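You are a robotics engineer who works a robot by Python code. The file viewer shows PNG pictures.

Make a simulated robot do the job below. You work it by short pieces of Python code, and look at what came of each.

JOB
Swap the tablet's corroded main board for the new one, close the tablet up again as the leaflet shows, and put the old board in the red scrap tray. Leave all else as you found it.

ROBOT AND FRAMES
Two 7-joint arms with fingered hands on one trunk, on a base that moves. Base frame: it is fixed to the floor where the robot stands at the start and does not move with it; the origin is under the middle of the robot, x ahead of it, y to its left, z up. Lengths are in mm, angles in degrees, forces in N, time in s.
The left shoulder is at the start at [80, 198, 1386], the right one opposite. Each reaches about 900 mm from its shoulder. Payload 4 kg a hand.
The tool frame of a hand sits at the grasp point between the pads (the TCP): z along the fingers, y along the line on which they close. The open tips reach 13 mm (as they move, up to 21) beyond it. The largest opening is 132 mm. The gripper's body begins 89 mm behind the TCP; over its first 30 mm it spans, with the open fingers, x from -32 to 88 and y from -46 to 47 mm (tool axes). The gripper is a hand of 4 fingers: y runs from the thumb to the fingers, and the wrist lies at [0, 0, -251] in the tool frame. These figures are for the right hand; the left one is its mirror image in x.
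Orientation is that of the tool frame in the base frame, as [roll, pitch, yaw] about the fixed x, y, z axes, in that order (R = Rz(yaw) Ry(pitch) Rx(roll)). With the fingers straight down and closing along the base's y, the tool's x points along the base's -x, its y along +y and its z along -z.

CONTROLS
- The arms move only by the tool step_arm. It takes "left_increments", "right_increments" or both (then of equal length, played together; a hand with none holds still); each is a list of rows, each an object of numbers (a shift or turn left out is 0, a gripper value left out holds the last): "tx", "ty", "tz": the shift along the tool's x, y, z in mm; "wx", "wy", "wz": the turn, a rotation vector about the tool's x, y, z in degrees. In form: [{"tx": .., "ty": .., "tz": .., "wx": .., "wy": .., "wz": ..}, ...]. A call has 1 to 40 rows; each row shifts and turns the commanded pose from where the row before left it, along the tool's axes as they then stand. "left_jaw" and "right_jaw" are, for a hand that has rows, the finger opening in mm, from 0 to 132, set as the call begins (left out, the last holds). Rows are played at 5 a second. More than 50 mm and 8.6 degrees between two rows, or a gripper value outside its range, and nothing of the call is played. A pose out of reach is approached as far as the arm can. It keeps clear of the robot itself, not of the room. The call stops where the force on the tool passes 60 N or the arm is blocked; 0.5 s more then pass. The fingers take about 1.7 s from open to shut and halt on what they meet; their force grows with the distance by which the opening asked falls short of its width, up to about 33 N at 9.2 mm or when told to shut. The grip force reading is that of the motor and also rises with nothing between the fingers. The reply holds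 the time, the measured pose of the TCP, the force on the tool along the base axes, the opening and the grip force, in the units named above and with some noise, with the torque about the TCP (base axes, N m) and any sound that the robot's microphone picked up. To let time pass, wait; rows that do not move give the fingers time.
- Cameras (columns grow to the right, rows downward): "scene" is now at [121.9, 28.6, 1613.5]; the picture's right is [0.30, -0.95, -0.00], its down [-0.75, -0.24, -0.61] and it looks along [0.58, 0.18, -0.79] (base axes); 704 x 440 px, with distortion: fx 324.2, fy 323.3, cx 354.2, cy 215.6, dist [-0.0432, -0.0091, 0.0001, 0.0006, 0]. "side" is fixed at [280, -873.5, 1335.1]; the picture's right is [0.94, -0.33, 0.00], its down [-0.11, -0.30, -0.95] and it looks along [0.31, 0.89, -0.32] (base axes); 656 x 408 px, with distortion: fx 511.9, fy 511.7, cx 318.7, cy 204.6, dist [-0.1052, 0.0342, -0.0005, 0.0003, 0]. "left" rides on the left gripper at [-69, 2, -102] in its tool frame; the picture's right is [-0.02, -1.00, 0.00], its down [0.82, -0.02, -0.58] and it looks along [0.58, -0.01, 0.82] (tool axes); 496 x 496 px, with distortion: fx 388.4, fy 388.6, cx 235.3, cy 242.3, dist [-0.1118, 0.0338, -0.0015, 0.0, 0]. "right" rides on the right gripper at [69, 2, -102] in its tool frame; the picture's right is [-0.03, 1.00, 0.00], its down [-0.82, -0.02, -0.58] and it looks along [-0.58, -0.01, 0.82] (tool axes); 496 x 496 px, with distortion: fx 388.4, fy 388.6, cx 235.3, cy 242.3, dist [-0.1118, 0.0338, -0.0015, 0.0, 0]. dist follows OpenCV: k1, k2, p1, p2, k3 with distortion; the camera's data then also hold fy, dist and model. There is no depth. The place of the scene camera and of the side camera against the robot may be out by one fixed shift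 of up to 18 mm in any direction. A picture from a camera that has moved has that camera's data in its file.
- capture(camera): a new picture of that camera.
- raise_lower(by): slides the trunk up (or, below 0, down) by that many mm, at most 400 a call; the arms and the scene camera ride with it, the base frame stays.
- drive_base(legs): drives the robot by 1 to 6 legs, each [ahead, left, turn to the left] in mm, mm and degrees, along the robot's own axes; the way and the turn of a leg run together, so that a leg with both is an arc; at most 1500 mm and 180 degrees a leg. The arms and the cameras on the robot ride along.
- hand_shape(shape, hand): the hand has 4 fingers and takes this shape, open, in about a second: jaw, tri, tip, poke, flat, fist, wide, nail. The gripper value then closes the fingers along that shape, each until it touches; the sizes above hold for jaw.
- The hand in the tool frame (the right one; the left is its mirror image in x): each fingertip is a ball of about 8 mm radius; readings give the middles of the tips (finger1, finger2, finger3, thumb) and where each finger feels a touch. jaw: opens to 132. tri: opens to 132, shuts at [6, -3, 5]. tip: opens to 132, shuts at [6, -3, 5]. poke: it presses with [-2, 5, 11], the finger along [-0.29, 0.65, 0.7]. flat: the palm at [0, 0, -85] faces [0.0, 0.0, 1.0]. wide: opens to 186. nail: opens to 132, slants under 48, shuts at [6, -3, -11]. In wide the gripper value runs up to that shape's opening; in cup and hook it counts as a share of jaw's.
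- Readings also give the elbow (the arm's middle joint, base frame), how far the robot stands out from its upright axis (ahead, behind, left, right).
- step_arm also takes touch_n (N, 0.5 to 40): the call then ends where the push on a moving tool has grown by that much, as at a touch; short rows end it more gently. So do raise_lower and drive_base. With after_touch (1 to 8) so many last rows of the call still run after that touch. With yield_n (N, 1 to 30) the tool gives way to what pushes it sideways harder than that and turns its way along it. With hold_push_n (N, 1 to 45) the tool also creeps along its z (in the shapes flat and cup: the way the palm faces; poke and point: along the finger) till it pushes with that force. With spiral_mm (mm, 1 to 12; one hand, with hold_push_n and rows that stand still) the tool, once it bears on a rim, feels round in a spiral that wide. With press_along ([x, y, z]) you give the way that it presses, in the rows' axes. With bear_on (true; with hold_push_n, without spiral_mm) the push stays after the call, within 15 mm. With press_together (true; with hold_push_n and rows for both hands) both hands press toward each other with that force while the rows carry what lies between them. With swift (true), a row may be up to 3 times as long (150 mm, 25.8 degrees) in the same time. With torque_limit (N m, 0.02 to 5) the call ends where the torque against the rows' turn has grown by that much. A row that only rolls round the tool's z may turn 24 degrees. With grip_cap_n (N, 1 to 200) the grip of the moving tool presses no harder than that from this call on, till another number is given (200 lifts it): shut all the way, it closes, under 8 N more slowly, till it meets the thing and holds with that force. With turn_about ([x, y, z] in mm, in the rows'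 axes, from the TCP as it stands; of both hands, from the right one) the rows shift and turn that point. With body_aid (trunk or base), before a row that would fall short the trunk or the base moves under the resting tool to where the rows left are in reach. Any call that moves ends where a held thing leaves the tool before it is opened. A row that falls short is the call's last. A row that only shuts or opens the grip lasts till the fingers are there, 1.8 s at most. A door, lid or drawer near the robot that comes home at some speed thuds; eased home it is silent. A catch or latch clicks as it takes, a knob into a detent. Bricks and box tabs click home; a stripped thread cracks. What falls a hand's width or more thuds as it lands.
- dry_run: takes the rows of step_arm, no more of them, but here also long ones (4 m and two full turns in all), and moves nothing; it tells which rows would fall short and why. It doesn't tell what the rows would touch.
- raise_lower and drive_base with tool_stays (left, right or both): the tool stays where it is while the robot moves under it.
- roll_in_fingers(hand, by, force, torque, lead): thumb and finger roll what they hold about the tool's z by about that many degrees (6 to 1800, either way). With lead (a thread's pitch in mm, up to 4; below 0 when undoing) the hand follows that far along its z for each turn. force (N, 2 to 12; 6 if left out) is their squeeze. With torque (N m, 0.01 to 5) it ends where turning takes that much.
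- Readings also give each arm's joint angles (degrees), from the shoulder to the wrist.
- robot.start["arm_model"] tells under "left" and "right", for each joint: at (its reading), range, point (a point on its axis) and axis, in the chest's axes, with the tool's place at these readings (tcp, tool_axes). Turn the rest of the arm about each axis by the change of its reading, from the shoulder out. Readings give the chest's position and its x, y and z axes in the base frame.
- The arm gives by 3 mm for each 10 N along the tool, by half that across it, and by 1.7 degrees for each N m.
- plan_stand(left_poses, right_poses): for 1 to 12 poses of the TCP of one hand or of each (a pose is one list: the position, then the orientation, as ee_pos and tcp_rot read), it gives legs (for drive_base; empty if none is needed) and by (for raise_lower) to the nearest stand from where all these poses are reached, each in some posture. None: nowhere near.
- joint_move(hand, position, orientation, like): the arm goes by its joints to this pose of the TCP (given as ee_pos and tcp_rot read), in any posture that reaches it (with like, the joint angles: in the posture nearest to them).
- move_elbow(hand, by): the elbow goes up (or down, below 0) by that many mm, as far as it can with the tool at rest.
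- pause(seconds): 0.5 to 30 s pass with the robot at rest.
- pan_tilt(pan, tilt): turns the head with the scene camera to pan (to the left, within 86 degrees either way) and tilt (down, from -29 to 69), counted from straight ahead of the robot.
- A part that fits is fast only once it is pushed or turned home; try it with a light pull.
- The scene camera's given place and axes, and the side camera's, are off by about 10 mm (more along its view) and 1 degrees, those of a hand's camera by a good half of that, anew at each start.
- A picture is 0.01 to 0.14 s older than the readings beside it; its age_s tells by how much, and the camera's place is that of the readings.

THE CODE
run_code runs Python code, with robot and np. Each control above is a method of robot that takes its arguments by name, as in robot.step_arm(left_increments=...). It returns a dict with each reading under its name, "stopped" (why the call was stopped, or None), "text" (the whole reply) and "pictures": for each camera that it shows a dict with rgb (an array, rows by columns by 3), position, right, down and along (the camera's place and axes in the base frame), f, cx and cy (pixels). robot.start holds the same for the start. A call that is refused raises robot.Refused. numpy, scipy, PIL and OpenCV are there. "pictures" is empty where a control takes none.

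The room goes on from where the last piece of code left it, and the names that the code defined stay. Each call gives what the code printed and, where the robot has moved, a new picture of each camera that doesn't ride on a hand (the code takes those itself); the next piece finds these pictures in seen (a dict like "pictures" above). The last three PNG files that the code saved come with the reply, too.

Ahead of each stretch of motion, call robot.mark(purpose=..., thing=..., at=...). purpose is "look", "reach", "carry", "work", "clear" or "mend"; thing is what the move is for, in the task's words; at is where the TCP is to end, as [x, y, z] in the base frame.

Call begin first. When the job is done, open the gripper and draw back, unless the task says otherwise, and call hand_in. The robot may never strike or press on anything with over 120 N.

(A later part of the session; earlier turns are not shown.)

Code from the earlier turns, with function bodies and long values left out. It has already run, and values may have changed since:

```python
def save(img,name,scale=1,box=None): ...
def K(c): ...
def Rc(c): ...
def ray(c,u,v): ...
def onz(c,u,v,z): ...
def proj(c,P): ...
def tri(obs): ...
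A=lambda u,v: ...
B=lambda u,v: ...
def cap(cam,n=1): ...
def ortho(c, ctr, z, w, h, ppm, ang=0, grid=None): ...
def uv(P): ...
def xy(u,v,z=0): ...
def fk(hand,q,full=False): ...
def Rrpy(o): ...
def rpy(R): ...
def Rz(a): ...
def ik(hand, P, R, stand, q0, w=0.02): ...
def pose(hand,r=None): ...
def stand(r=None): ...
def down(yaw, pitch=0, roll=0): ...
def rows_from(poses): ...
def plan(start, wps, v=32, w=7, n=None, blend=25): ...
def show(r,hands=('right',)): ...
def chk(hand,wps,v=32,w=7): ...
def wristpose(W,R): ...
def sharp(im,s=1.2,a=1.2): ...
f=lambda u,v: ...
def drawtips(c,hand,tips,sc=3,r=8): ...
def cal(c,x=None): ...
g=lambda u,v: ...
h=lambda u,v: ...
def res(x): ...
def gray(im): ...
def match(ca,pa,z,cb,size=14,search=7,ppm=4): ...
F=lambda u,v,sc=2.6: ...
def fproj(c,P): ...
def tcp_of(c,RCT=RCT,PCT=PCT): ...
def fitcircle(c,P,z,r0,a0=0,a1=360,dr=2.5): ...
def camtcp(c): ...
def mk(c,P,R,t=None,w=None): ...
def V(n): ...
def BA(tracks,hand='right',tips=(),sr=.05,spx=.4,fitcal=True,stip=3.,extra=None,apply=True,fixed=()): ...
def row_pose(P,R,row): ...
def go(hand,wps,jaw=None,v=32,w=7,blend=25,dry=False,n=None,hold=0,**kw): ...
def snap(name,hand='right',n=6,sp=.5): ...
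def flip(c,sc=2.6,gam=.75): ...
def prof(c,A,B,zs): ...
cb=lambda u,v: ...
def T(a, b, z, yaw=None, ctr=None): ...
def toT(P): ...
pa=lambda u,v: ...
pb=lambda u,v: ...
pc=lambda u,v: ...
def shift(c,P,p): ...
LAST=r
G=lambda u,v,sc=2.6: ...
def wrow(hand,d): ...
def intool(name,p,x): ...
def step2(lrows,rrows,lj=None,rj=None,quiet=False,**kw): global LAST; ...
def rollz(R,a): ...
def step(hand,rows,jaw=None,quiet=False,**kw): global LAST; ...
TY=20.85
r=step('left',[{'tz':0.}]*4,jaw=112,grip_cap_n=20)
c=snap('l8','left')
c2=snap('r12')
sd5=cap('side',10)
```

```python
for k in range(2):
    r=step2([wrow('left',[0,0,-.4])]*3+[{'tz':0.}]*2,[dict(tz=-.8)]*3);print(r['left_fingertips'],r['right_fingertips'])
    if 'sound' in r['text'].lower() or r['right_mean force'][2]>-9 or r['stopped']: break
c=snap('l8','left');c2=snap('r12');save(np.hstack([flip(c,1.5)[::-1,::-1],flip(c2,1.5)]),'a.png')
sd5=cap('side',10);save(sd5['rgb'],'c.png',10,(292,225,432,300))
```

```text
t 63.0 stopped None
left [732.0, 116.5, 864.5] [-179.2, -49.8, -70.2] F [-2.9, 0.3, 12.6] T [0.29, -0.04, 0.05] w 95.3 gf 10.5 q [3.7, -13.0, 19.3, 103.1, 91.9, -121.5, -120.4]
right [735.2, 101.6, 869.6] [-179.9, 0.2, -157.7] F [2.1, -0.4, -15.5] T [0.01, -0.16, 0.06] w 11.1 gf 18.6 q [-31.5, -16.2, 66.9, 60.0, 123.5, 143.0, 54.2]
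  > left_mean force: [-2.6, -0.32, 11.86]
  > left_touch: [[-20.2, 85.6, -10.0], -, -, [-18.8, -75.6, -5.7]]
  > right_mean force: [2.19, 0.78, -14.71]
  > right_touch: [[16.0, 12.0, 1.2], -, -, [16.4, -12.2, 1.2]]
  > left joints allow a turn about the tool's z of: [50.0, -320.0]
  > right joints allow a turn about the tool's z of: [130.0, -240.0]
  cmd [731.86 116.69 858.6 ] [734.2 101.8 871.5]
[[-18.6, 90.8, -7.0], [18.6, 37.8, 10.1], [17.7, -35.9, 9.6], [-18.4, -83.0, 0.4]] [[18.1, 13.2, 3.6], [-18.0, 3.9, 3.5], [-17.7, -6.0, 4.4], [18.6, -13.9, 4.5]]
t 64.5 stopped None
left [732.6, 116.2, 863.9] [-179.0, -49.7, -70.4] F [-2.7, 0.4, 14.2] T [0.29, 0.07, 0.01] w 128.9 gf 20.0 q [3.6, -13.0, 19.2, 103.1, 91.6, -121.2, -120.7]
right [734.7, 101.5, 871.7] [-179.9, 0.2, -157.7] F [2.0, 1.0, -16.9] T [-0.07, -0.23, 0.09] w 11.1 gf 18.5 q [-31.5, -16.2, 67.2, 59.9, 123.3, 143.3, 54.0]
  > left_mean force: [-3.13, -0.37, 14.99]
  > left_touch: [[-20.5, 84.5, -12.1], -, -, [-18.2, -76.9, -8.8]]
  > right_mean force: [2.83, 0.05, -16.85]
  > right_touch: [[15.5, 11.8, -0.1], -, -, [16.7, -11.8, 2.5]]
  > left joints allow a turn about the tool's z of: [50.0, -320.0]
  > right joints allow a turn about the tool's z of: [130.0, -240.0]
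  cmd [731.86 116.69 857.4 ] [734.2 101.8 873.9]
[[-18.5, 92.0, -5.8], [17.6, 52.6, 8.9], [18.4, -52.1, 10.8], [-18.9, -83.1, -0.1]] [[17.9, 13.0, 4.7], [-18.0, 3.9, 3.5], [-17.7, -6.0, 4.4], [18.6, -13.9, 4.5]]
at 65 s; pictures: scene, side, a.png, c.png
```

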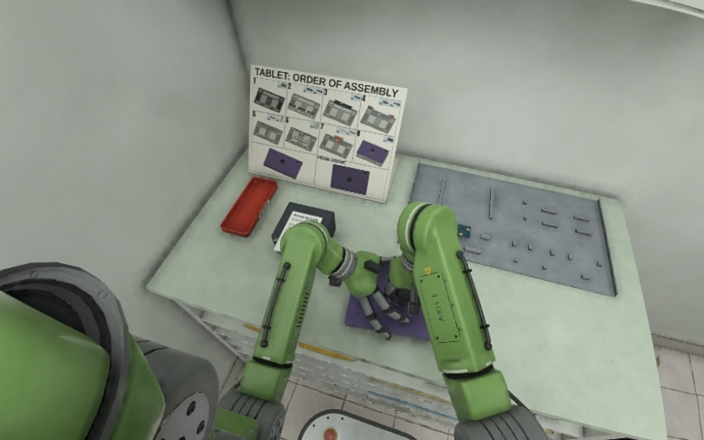

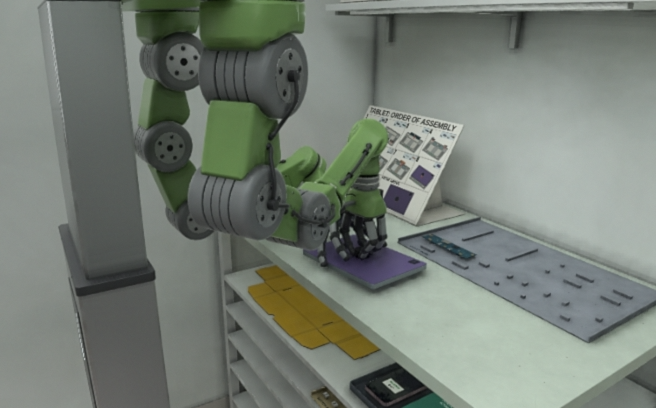

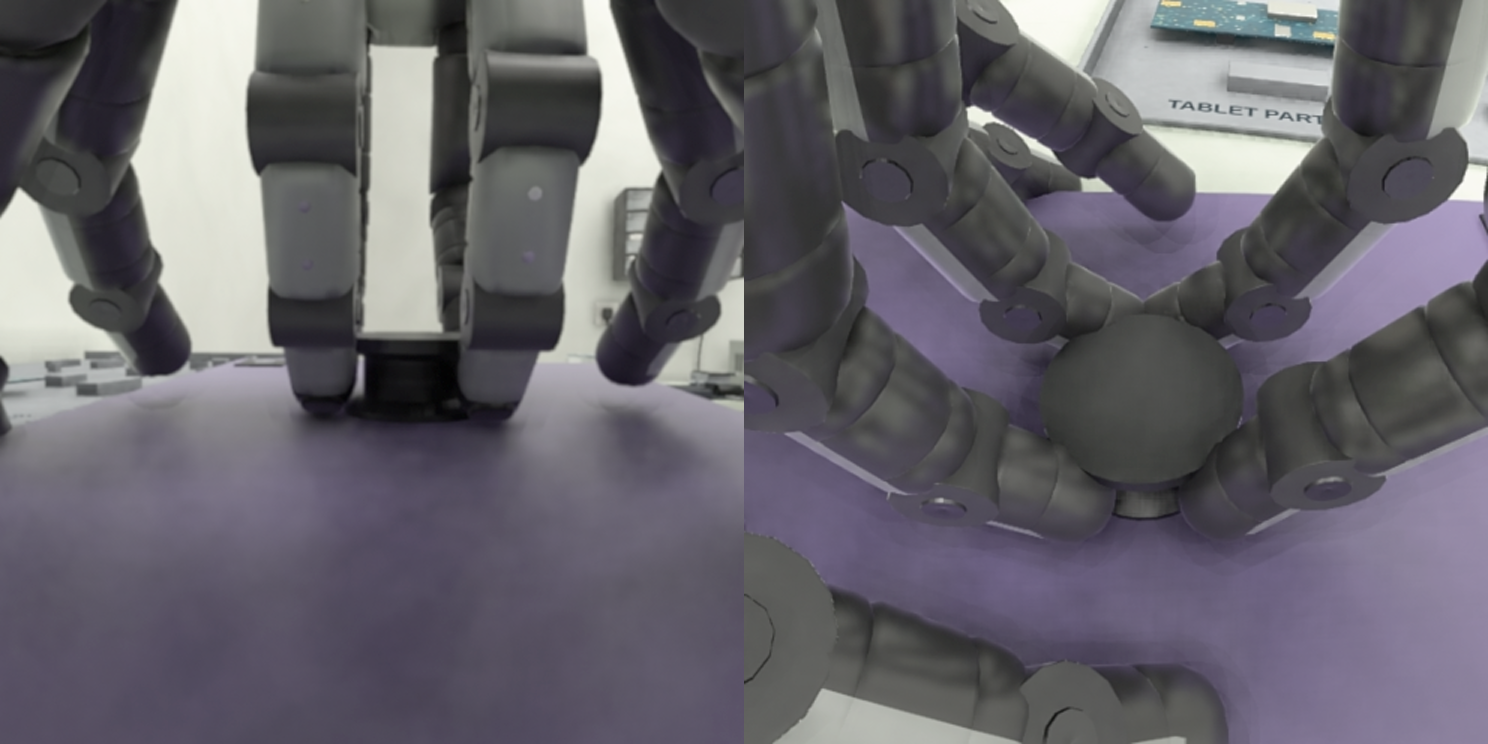

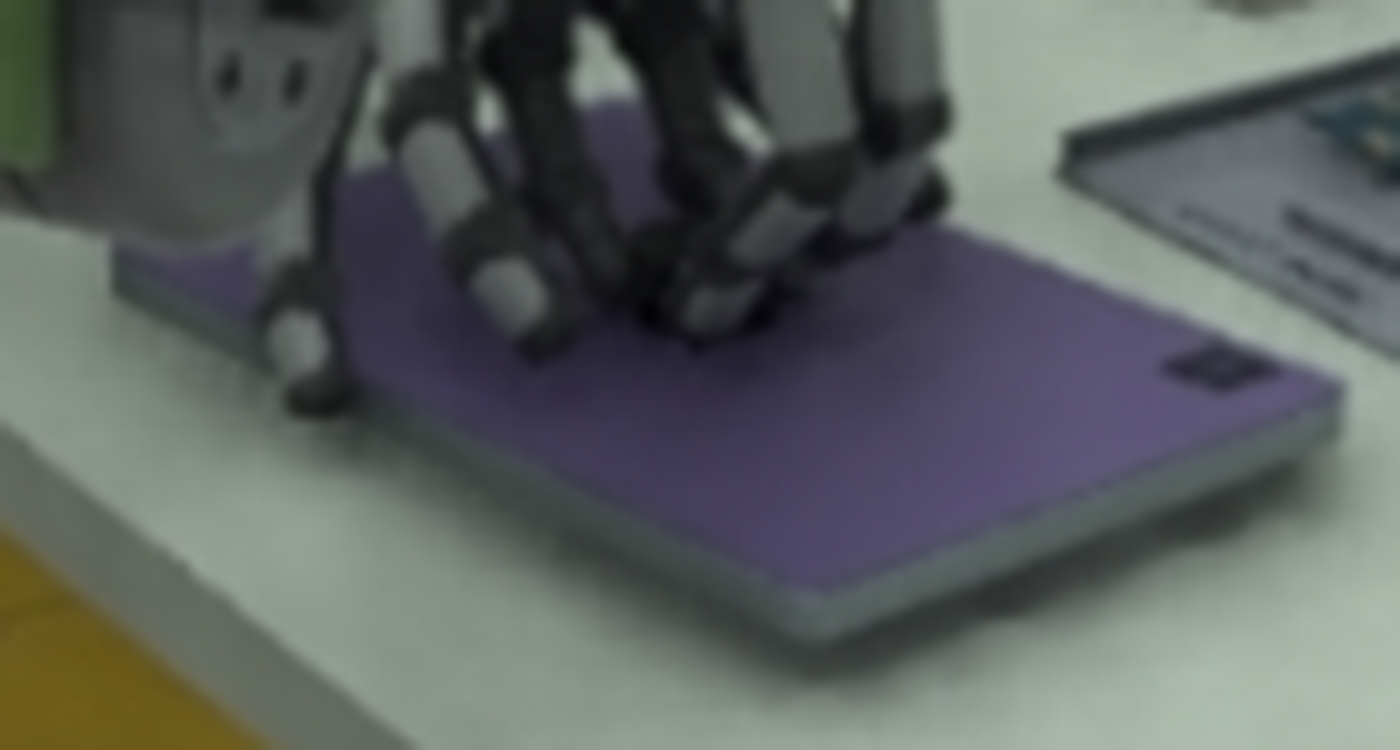

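```python
for k in range(3):
    f0=LAST['right_mean force'][2]
    r=step2([wrow('left',[0,0,-.9])]*3+[{'tz':0.}]*2,[dict(tz=-.3)]*3);print(r['left_fingertips'],r['right_fingertips'])
    if 'sound' in r['text'].lower() or r['right_mean force'][2]>f0+.5 or r['stopped'] or r['right_mean force'][2]<-25: break
c=snap('l8','left');c2=snap('r12');save(np.hstack([flip(c,1.5)[::-1,::-1],flip(c2,1.5)]),'a.png')
sd5=cap('side',10);save(sd5['rgb'],'c.png',10,(292,225,432,300))
```

```text
t 66.0 stopped None
left [733.4, 115.8, 863.8] [-178.9, -49.6, -70.4] F [-2.3, 0.5, 19.9] T [0.41, 0.02, 0.12] w 124.8 gf 8.5 q [3.6, -12.9, 19.1, 103.0, 91.3, -120.9, -121.0]
right [734.4, 101.3, 872.2] [179.9, 0.4, -157.5] F [1.2, 0.6, -18.8] T [0.0, -0.22, 0.05] w 10.7 gf 17.6 q [-31.5, -16.3, 67.3, 60.0, 123.3, 143.4, 54.0]
  > left_mean force: [-1.28, 0.11, 19.44]
  > left_touch: [[-19.1, 87.2, -13.9], -, -, [-17.2, -75.6, -8.9]]
  > right_mean force: [1.26, 1.0, -19.43]
  > right_touch: [[14.8, 12.1, 0.4], -, -, [16.2, -12.0, 1.3]]
  > left joints allow a turn about the tool's z of: [50.0, -320.0]
  > right joints allow a turn about the tool's z of: [130.0, -240.0]
  cmd [731.86 116.69 854.7 ] [734.2 101.8 874.8]
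[[-18.4, 93.0, -8.0], [17.8, 39.9, 11.3], [17.7, -38.7, 11.4], [-17.7, -82.3, 0.7]] [[17.9, 13.0, 4.7], [-18.0, 3.9, 3.5], [-17.7, -6.0, 4.4], [18.6, -13.9, 4.5]]
t 67.5 stopped None
left [733.0, 117.0, 861.5] [-179.1, -49.4, -70.0] F [-0.8, 0.7, 20.6] T [0.34, 0.39, -0.01] w 128.4 gf 20.4 q [3.5, -12.6, 18.9, 102.7, 91.1, -120.8, -121.1]
right [734.5, 101.3, 872.2] [179.9, 0.4, -157.5] F [0.8, 0.0, -19.9] T [-0.01, -0.21, 0.02] w 10.7 gf 18.2 q [-31.5, -16.3, 67.3, 60.0, 123.3, 143.3, 54.0]
  > left_mean force: [-1.54, 0.34, 21.33]
  > left_touch: [[-20.3, 86.2, -16.1], -, -, [-18.7, -75.0, -12.8]]
  > right_mean force: [0.96, 0.28, -20.34]
  > right_touch: [[15.1, 12.8, -0.2], -, -, [15.9, -12.2, 1.1]]
  > left joints allow a turn about the tool's z of: [50.0, -320.0]
  > right joints allow a turn about the tool's z of: [130.0, -240.0]
  cmd [731.86 116.69 852.  ] [734.2 101.8 875.7]
[[-17.3, 94.1, -8.4], [17.8, 41.8, 9.7], [17.9, -40.5, 10.4], [-16.6, -81.2, -0.4]] [[17.9, 13.0, 4.7], [-18.0, 3.9, 3.5], [-17.7, -6.0, 4.4], [18.6, -13.9, 4.5]]
t 69.0 stopped None
left [734.1, 116.6, 860.3] [-179.2, -49.7, -70.1] F [-2.7, 1.1, 25.1] T [0.3, 0.35, 0.03] w 126.7 gf 13.4 q [3.6, -12.5, 18.8, 102.5, 91.2, -120.7, -121.3]
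right [733.7, 100.9, 872.1] [179.9, 0.5, -157.5] F [2.3, -1.3, -23.6] T [0.03, -0.22, 0.04] w 10.8 gf 17.8 q [-31.5, -16.2, 67.1, 60.2, 123.4, 143.3, 54.1]
  > left_mean force: [-2.46, 0.76, 25.44]
  > left_touch: [[-19.3, 86.7, -16.8], [14.4, 47.0, 19.6], -, [-18.8, -74.6, -12.9]]
  > right_mean force: [1.15, -0.41, -23.7]
  > right_touch: [[15.4, 12.4, 0.4], -, -, [16.0, -12.8, -0.3]]
  > left joints allow a turn about the tool's z of: [50.0, -320.0]
  > right joints allow a turn about the tool's z of: [130.0, -240.0]
  cmd [731.86 116.69 849.3 ] [734.2 101.8 876.6]
[[-17.3, 94.1, -8.4], [17.8, 44.2, 10.7], [18.0, -45.1, 11.4], [-17.3, -83.4, 0.1]] [[17.9, 13.0, 4.7], [-18.0, 3.9, 3.5], [-17.7, -6.0, 4.4], [18.6, -13.9, 4.5]]
at 69 s; pictures: scene, side, a.png, c.png
```

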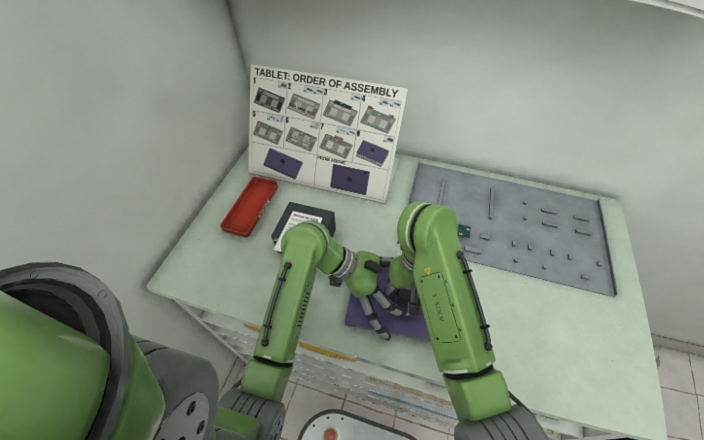

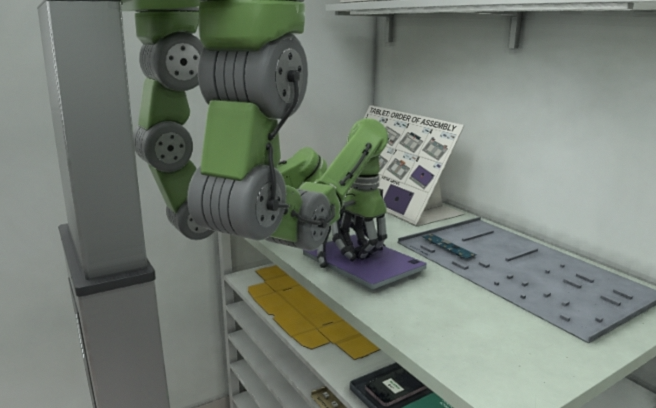

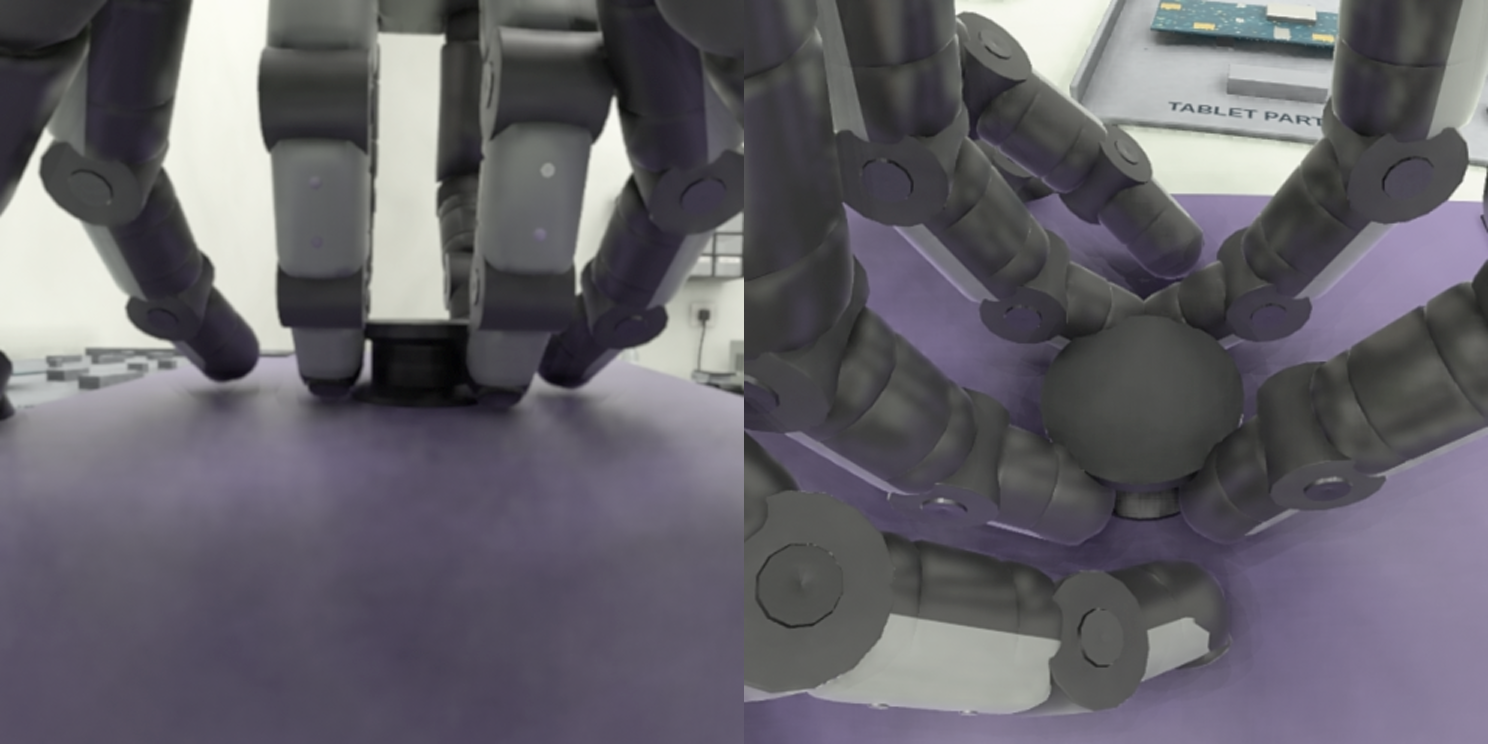

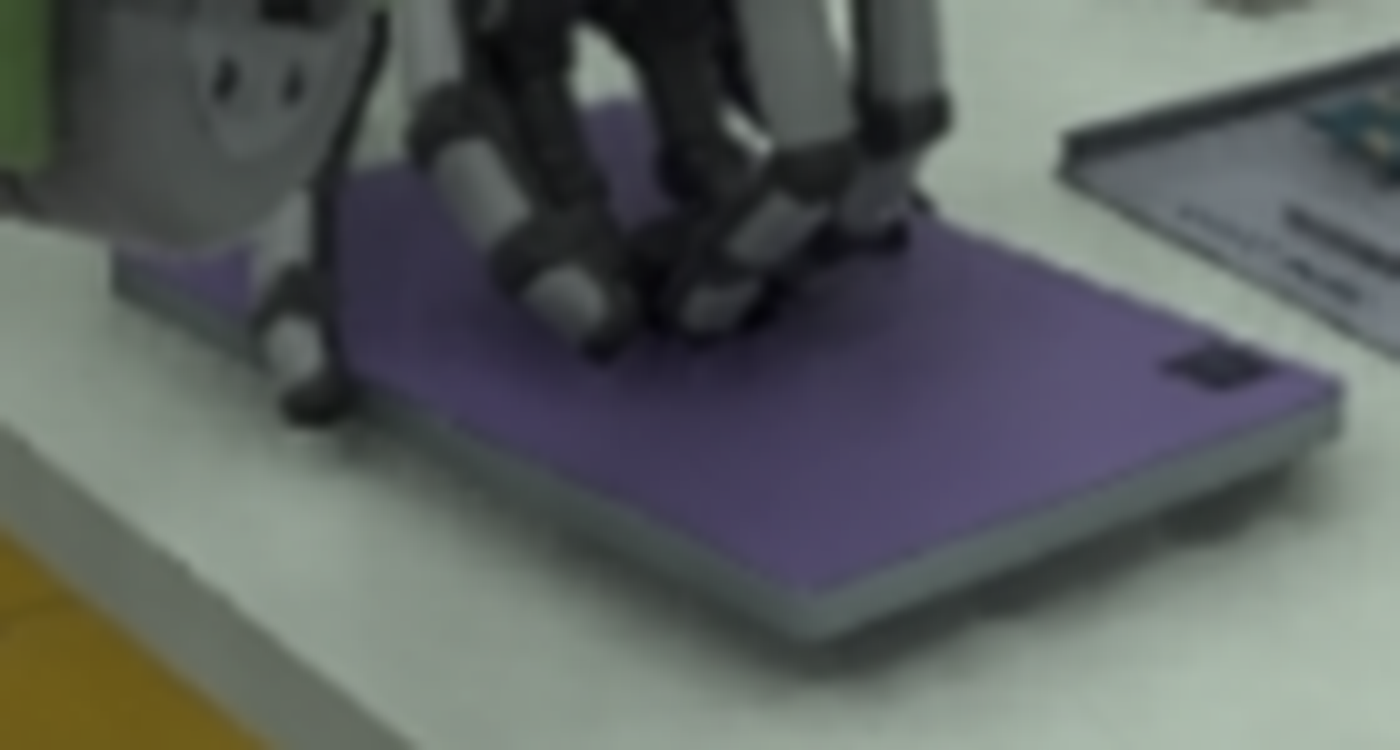

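```python
def bal(r):
    H=r['left_mean force'][2];Fp=-r['right_mean force'][2];y=np.radians(TY);tb=r['right_ft_torque'][0]*np.cos(y)+r['right_ft_torque'][1]*np.sin(y)
    print('   H %.1f  F %.1f  table %.1f  knob torque about b %.2f'%(H,Fp,H+5.2-Fp,tb))
for k in range(2):
    f0=LAST['right_mean force'][2]
    r=step2([{'tz':0.}]*6,[dict(wx=-1.25)]*4);bal(r);print(r['left_fingertips'],r['right_fingertips'])
    if 'sound' in r['text'].lower() or r['right_mean force'][2]>f0+4 or r['stopped']: break
c=snap('l8','left');c2=snap('r12');save(np.hstack([flip(c,1.5)[::-1,::-1],flip(c2,1.5)]),'a.png')
sd5=cap('side',10);save(sd5['rgb'],'c.png',10,(292,225,432,300))
```

```text
t 70.7 stopped None
left [734.1, 116.8, 859.8] [-179.3, -49.7, -70.1] F [-2.3, 1.8, 25.1] T [0.39, 0.27, -0.1] w 110.7 gf 9.7 q [3.6, -12.5, 18.8, 102.4, 91.4, -120.8, -121.4]
right [733.9, 100.8, 872.1] [175.5, 0.5, -157.7] F [2.5, 0.6, -24.3] T [-0.15, -0.21, 0.11] w 10.2 gf 18.2 q [-28.9, -17.0, 65.6, 63.4, 128.8, 142.2, 53.8]
  > left_mean force: [-1.8, 1.19, 23.79]
  > left_touch: [[-20.4, 86.5, -16.1], [14.5, 47.4, 18.9], -, [-18.1, -75.4, -13.0]]
  > right_mean force: [0.92, -0.93, -24.11]
  > right_touch: [[15.4, 11.9, 1.9], -, -, [17.3, -12.3, 3.1]]
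  > left joints allow a turn about the tool's z of: [50.0, -320.0]
  > right joints allow a turn about the tool's z of: [130.0, -230.0]
  cmd [731.86 116.69 849.3 ] [734.2 101.8 876.6]
   H 23.8  F 24.1  table 4.9  knob torque about b -0.21
[[-17.3, 94.1, -8.4], [17.9, 43.7, 10.8], [18.2, -37.4, 10.6], [-17.3, -83.4, 0.1]] [[17.9, 13.9, 5.7], [-18.0, 3.9, 3.5], [-17.7, -6.0, 4.4], [19.3, -14.1, 3.6]]
t 72.4 stopped None
left [732.9, 115.9, 859.8] [-179.4, -49.7, -70.1] F [-4.2, 1.5, 23.1] T [0.21, 0.39, -0.16] w 112.9 gf 17.5 q [3.7, -12.4, 18.7, 102.2, 91.5, -121.0, -121.4]
right [733.8, 101.0, 872.3] [170.5, 0.1, -157.6] F [2.6, -1.2, -25.2] T [-0.23, -0.22, 0.14] w 10.1 gf 18.2 q [-25.8, -17.3, 64.0, 65.8, 134.6, 141.4, 53.3]
  > left_mean force: [-2.09, 1.12, 22.92]
  > left_touch: [[-19.6, 86.7, -18.6], [13.6, 48.7, 18.6], -, [-17.9, -76.6, -13.7]]
  > right_mean force: [1.89, -1.47, -24.32]
  > right_touch: [[14.4, 11.2, 3.6], -, -, [15.5, -11.3, 4.0]]
  > left joints allow a turn about the tool's z of: [50.0, -320.0]
  > right joints allow a turn about the tool's z of: [130.0, -230.0]
  cmd [731.86 116.69 849.3 ] [734.2 101.8 876.6]
   H 22.9  F 24.3  table 3.8  knob torque about b -0.29
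[[-17.3, 94.1, -8.4], [18.3, 45.0, 9.6], [18.4, -37.0, 10.1], [-17.0, -81.9, 0.0]] [[17.9, 13.9, 5.7], [-18.0, 3.9, 3.5], [-17.7, -6.0, 4.4], [19.0, -13.1, 2.6]]
at 72 s; pictures: scene, side, a.png, c.png
```

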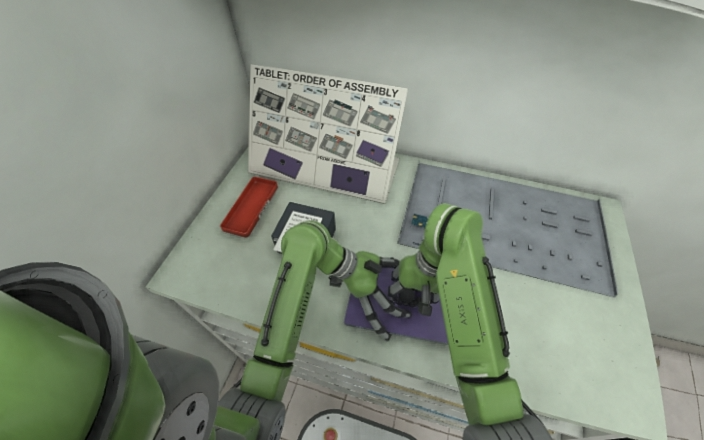

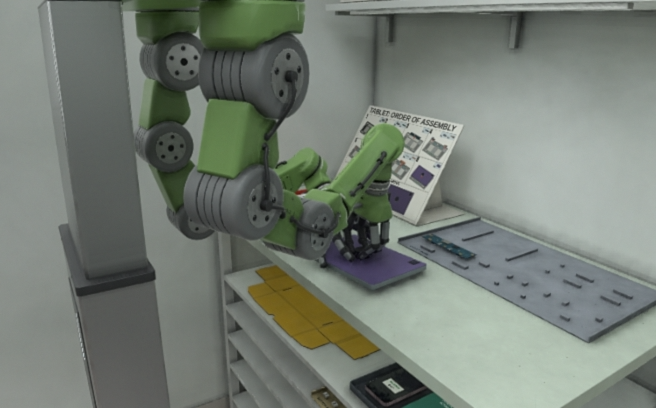

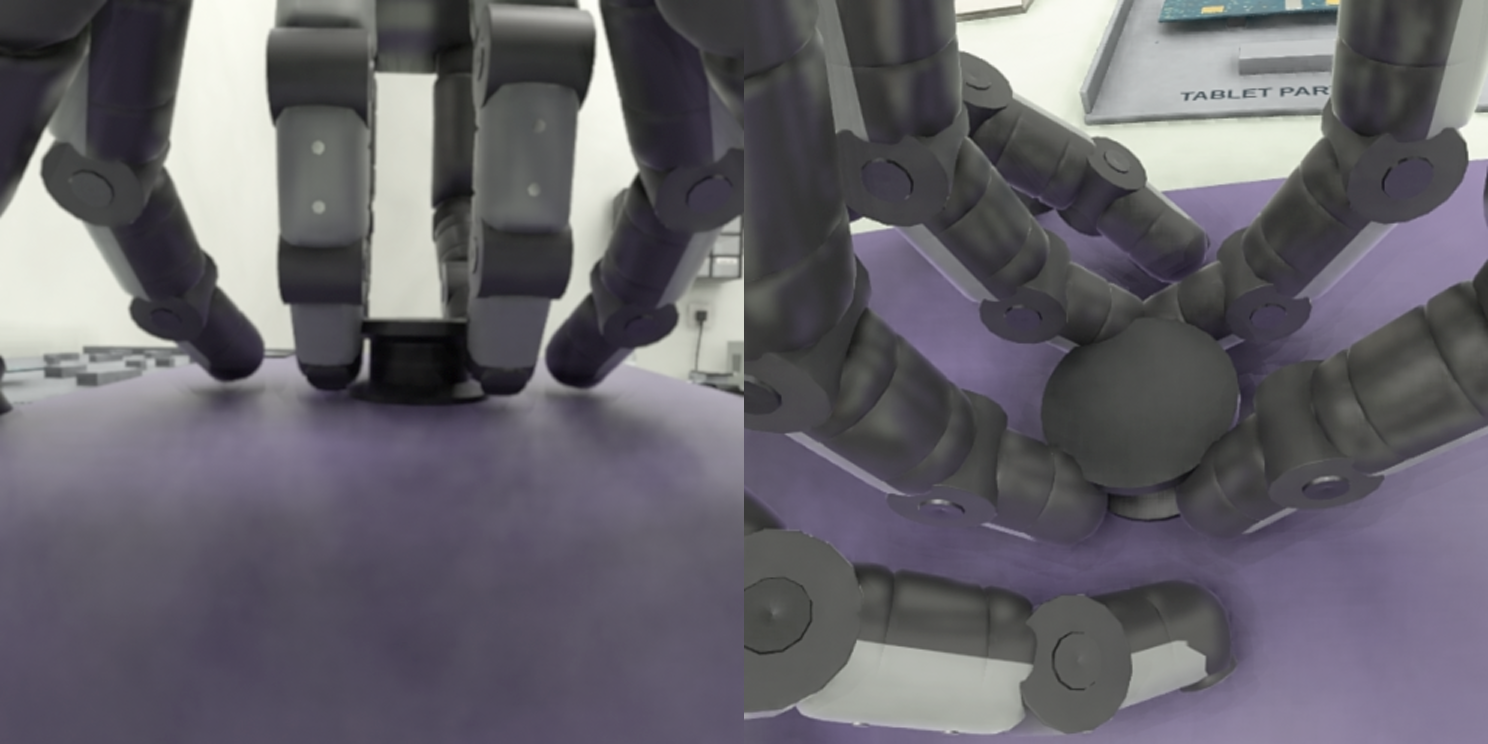

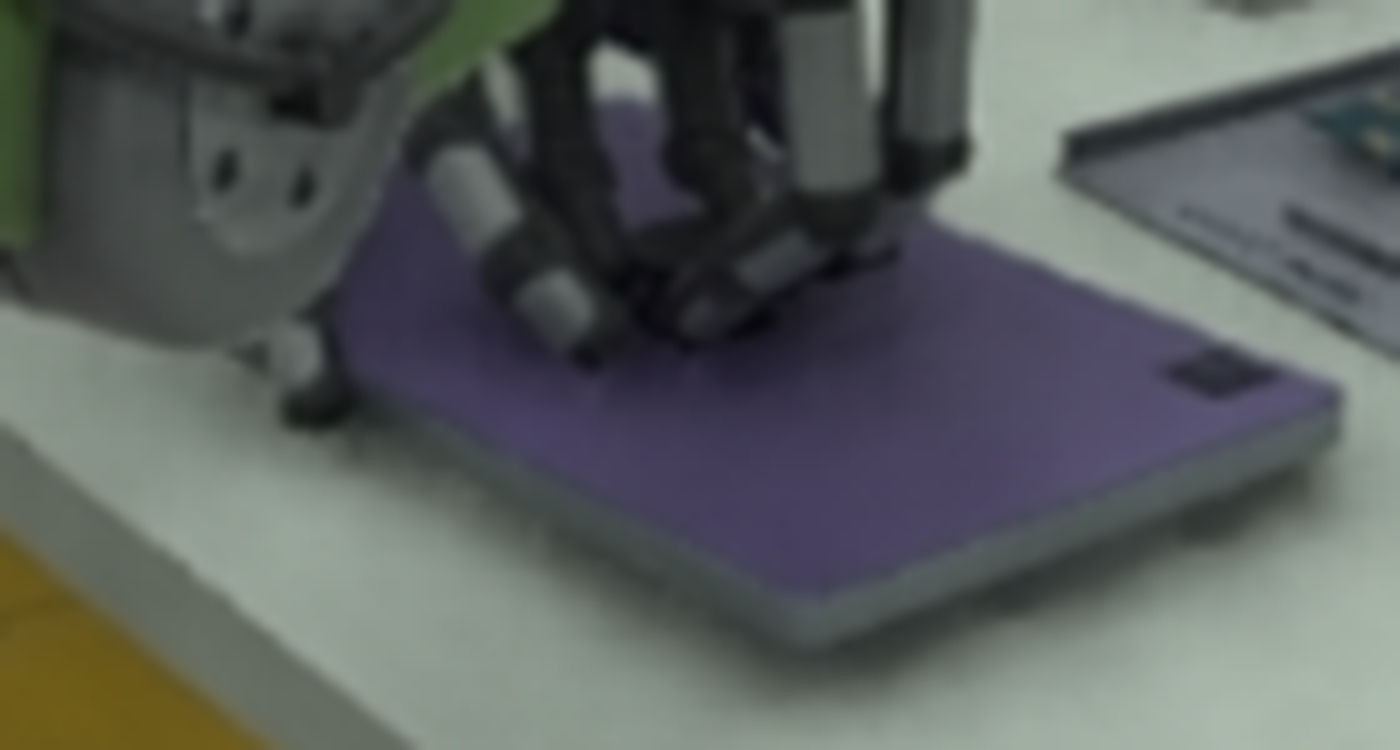

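```python
for k in range(4):
    f0=LAST['right_mean force'][2]
    r=step2([wrow('left',[0,0,-.45])]*3+[{'tz':0.}]*2,[wrow('right',np.array([0,0,.7])+(T(.25,0,0)-T(0,0,0)))]*3,grip_cap_n=24);bal(r);print(r['left_fingertips'],r['right_fingertips'])
    if 'sound' in r['text'].lower() or r['right_mean force'][2]>f0+.5 or r['stopped'] or r['right_mean force'][2]<-34: break
c=snap('l8','left');c2=snap('r12');save(np.hstack([flip(c,1.5)[::-1,::-1],flip(c2,1.5)]),'a.png')
sd5=cap('side',10);save(sd5['rgb'],'c.png',10,(292,225,432,300))
```

```text
t 73.8 stopped None
left [735.0, 117.2, 859.5] [-179.3, -50.0, -70.0] F [-2.5, 0.9, 25.8] T [0.14, 0.33, 0.02] w 129.5 gf 20.5 q [3.8, -12.4, 18.7, 102.2, 91.5, -120.7, -121.6]
right [734.3, 100.4, 871.9] [170.4, 0.1, -157.7] F [0.3, -1.1, -27.8] T [-0.2, -0.26, 0.05] w 9.9 gf 23.9 q [-25.8, -17.5, 64.1, 66.1, 134.5, 141.5, 53.3]
  > left_mean force: [-2.67, 0.81, 26.66]
  > left_touch: [[-20.0, 88.9, -17.7], [14.2, 51.3, 19.0], -, [-19.4, -74.0, -13.8]]
  > right_mean force: [1.81, -0.19, -28.09]
  > right_touch: [[15.0, 11.7, 3.8], -, -, [16.2, -12.1, 2.8]]
  > left joints allow a turn about the tool's z of: [50.0, -320.0]
  > right joints allow a turn about the tool's z of: [130.0, -230.0]
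  cmd [731.86 116.69 847.95] [734.47 101.1  878.7 ]
   H 26.7  F 28.1  table 3.8  knob torque about b -0.28
[[-17.5, 96.0, -8.5], [18.9, 47.5, 10.7], [17.1, -55.8, 11.1], [-16.4, -83.5, 0.7]] [[17.9, 13.9, 5.7], [-18.0, 3.9, 3.5], [-17.7, -6.0, 4.4], [19.0, -13.1, 2.6]]
t 75.4 stopped None
left [734.9, 116.7, 859.9] [-179.6, -50.1, -69.9] F [-1.5, 0.2, 31.4] T [0.05, 0.47, -0.06] w 110.7 gf 7.8 q [3.8, -12.3, 18.7, 102.0, 91.8, -120.8, -121.5]
right [734.7, 100.4, 874.1] [170.5, 0.3, -157.5] F [2.1, 0.5, -33.3] T [-0.15, -0.24, -0.02] w 9.7 gf 23.7 q [-25.6, -17.6, 64.1, 66.3, 134.6, 141.4, 53.1]
  > left_mean force: [-2.32, -0.35, 31.64]
  > left_touch: [[-20.0, 86.9, -16.4], [14.2, 48.0, 19.4], [13.0, -41.0, 20.0], [-18.0, -74.8, -14.1]]
  > right_mean force: [2.1, 0.88, -32.67]
  > right_touch: [[15.0, 11.7, 4.1], -, -, [15.0, -12.1, 1.8]]
  > left joints allow a turn about the tool's z of: [50.0, -320.0]
  > right joints allow a turn about the tool's z of: [130.0, -230.0]
  cmd [731.86 116.69 846.6 ] [734.73 100.4  880.8 ]
   H 31.6  F 32.7  table 4.2  knob torque about b -0.23
[[-18.3, 94.1, -7.6], [18.6, 44.4, 9.8], [17.6, -37.8, 10.4], [-16.4, -83.5, 0.7]] [[17.9, 13.9, 5.7], [-18.0, 3.9, 3.5], [-17.7, -6.0, 4.4], [19.1, -11.6, 2.5]]
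t 77.0 stopped None
left [734.4, 116.3, 861.7] [-180.0, -50.5, -69.5] F [-2.4, -2.2, 36.3] T [-0.02, 0.69, -0.15] w 112.6 gf 15.9 q [3.9, -12.2, 18.7, 101.8, 92.2, -120.9, -121.3]
right [734.3, 100.0, 874.2] [170.4, 0.3, -157.5] F [2.2, 3.3, -37.7] T [-0.09, -0.27, 0.01] w 9.0 gf 24.2 q [-25.5, -17.7, 64.3, 66.3, 134.5, 141.7, 52.9]
  > left_mean force: [-2.41, -1.59, 35.96]
  > left_touch: [[-19.2, 86.6, -17.6], [13.6, 51.9, 17.8], -, [-16.6, -75.2, -14.5]]
  > right_mean force: [1.71, 2.17, -36.62]
  > right_touch: [[14.0, 11.9, 4.2], -, -, [15.8, -10.8, 1.2]]
  > left joints allow a turn about the tool's z of: [50.0, -320.0]
  > right joints allow a turn about the tool's z of: [130.0, -230.0]
  cmd [731.86 116.69 845.25] [735.   99.7 882.9]
   H 36.0  F 36.6  table 4.5  knob torque about b -0.18
[[-18.3, 94.1, -7.6], [18.4, 48.3, 8.8], [18.2, -30.4, 10.4], [-16.2, -81.2, 0.0]] [[17.9, 13.9, 5.7], [-18.0, 3.9, 3.5], [-17.7, -6.0, 4.4], [19.1, -11.6, 2.5]]
at 77 s; pictures: scene, side, a.png, c.png
```

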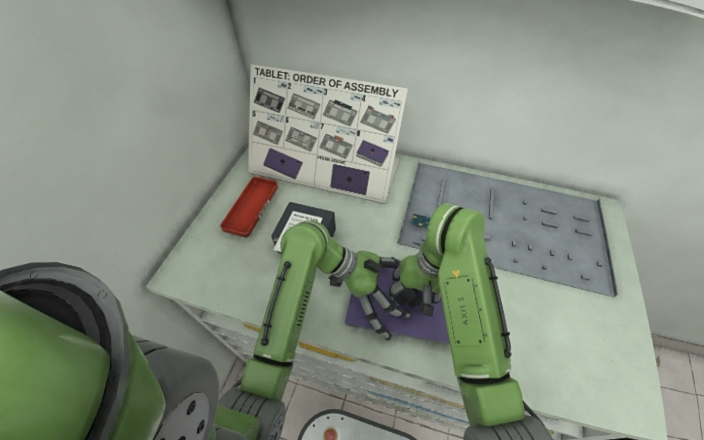

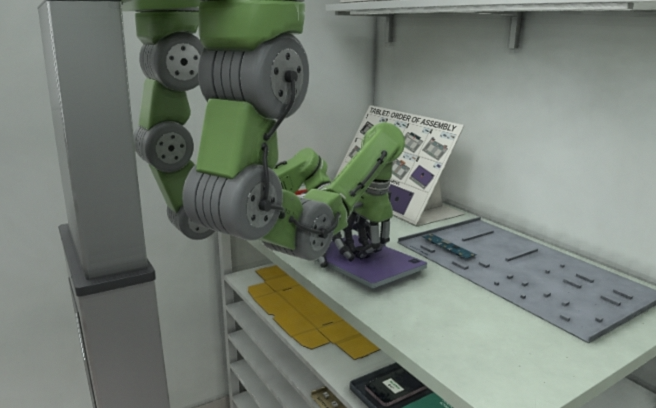

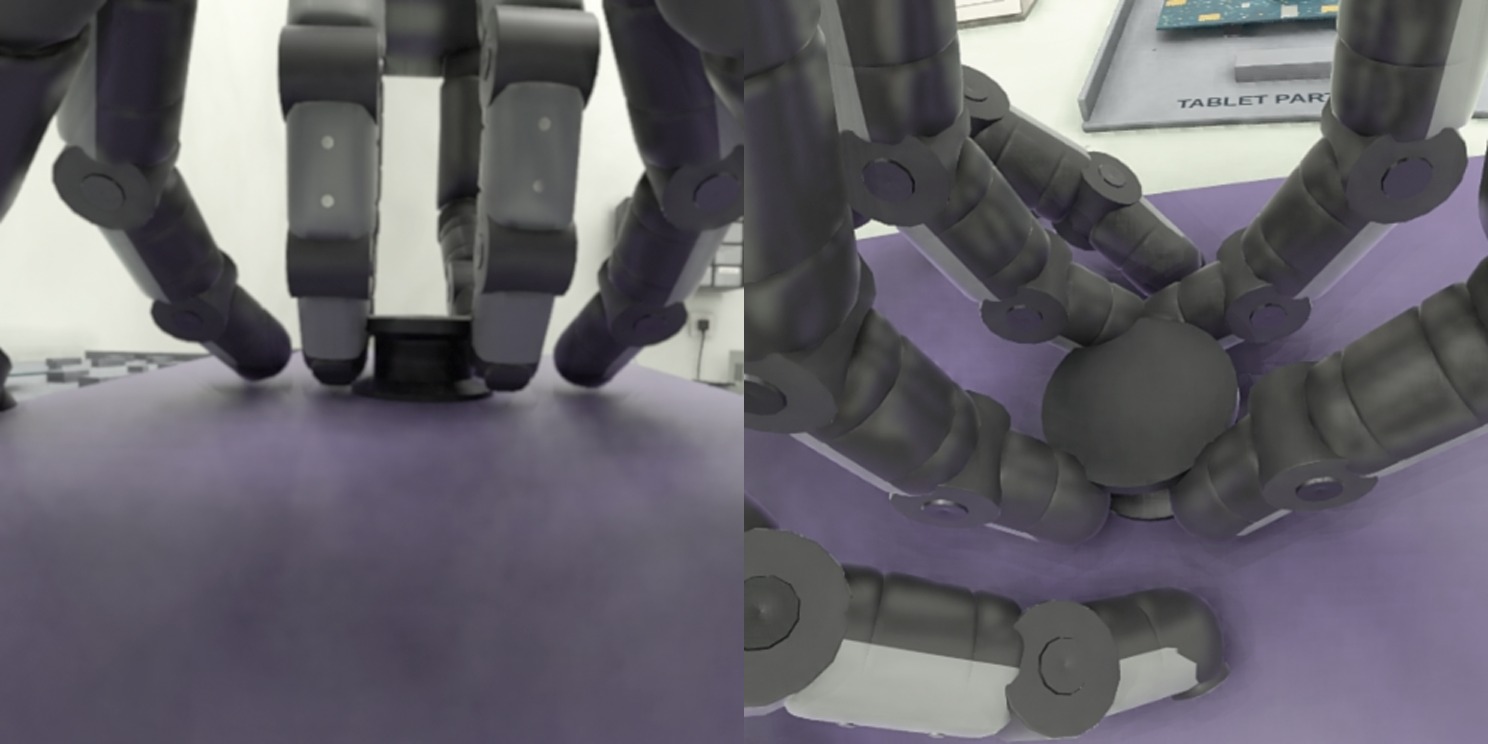

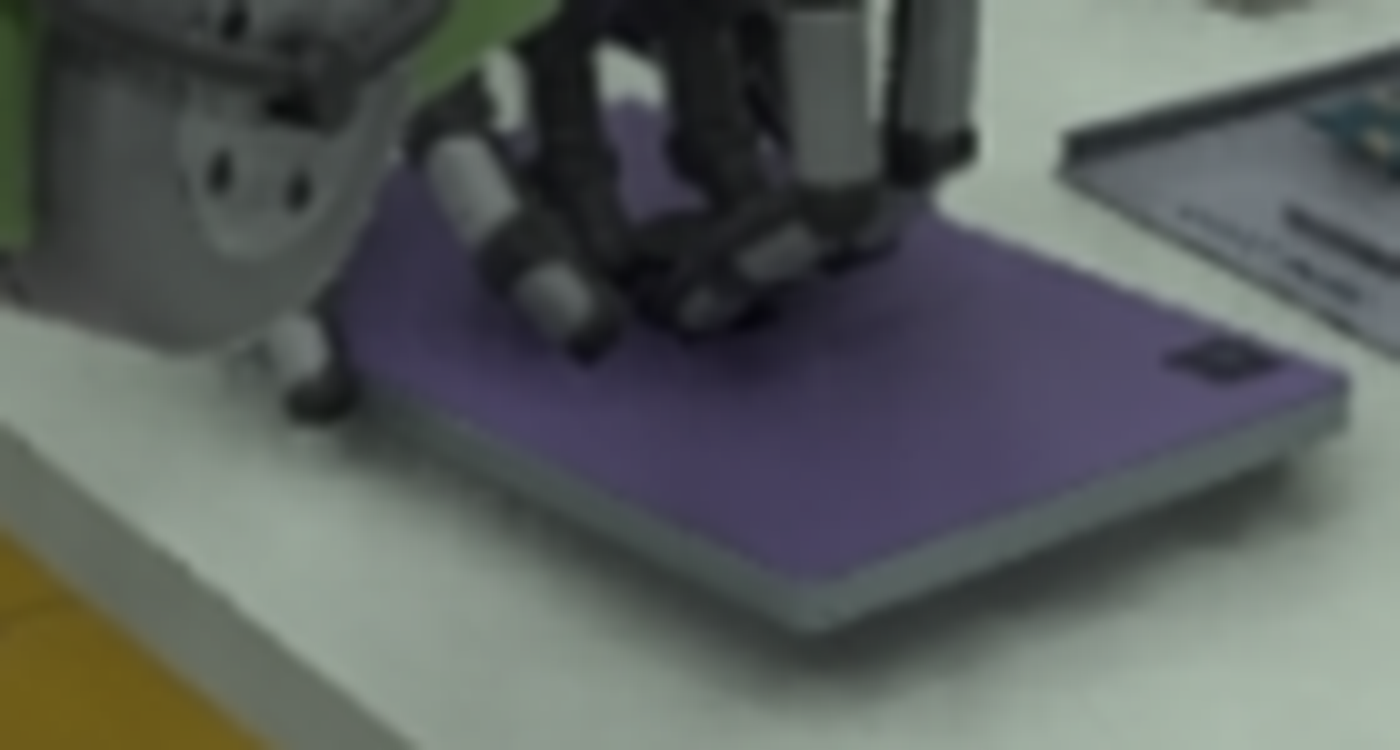

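```python
def share(r):
    y=np.radians(TY);t=r['left_ft_torque'];H=r['left_mean force'][2];tb=t[0]*np.cos(y)+t[1]*np.sin(y);ta=t[0]*np.sin(y)-t[1]*np.cos(y)
    print('   left load at a %.0f b %.0f'%(-tb/H*1000,ta/H*1000))
for j in (124,132):
    f0=LAST['right_mean force'][2]
    r=step2([{'tz':0.}]*5,[{'tz':0.}],lj=j);bal(r);share(r);print(r['left_fingertips'],r['right_fingertips'])
    if 'sound' in r['text'].lower() or r['right_mean force'][2]>-20 or r['stopped']: break
c=snap('l8','left');c2=snap('r12');save(np.hstack([flip(c,1.5)[::-1,::-1],flip(c2,1.5)]),'a.png')
sd5=cap('side',10);save(sd5['rgb'],'c.png',10,(292,225,432,300))
```

```text
t 79.9 stopped None
left [737.5, 117.1, 874.4] [179.9, -50.3, -69.6] F [-3.2, -0.4, 6.8] T [0.1, 0.18, -0.16] w 112.5 gf 21.5 q [3.9, -12.1, 20.5, 102.2, 94.0, -123.5, -118.0]
right [736.0, 99.7, 883.8] [170.6, 0.4, -157.6] F [2.1, 1.0, -11.8] T [-0.16, -0.21, 0.08] w 9.7 gf 24.2 q [-25.4, -17.8, 66.2, 65.4, 133.2, 143.5, 51.5]
  > left_mean force: [-3.48, -0.36, 6.51]
  > left_touch: [[-19.1, 88.5, -11.2], -, -, [-17.8, -74.8, -8.8]]
  > right_mean force: [3.47, 0.26, -11.88]
  > right_touch: [[15.5, 12.0, 3.4], -, -, [16.0, -10.5, 2.0]]
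  > left joints allow a turn about the tool's z of: [50.0, -320.0]
  > right joints allow a turn about the tool's z of: [130.0, -230.0]
  cmd [731.86 116.69 845.25] [735.   99.7 882.9]
   H 6.5  F 11.9  table -0.2  knob torque about b -0.22
   left load at a -24 b -20
[[-18.1, 93.0, -7.1], [17.8, 39.1, 10.9], [18.4, -37.7, 10.4], [-16.8, -78.6, 1.4]] [[17.9, 13.9, 5.7], [-18.0, 3.9, 3.5], [-17.9, -5.4, 3.4], [18.3, -11.3, 2.6]]
at 80 s; pictures: scene, side, a.png, c.png
```

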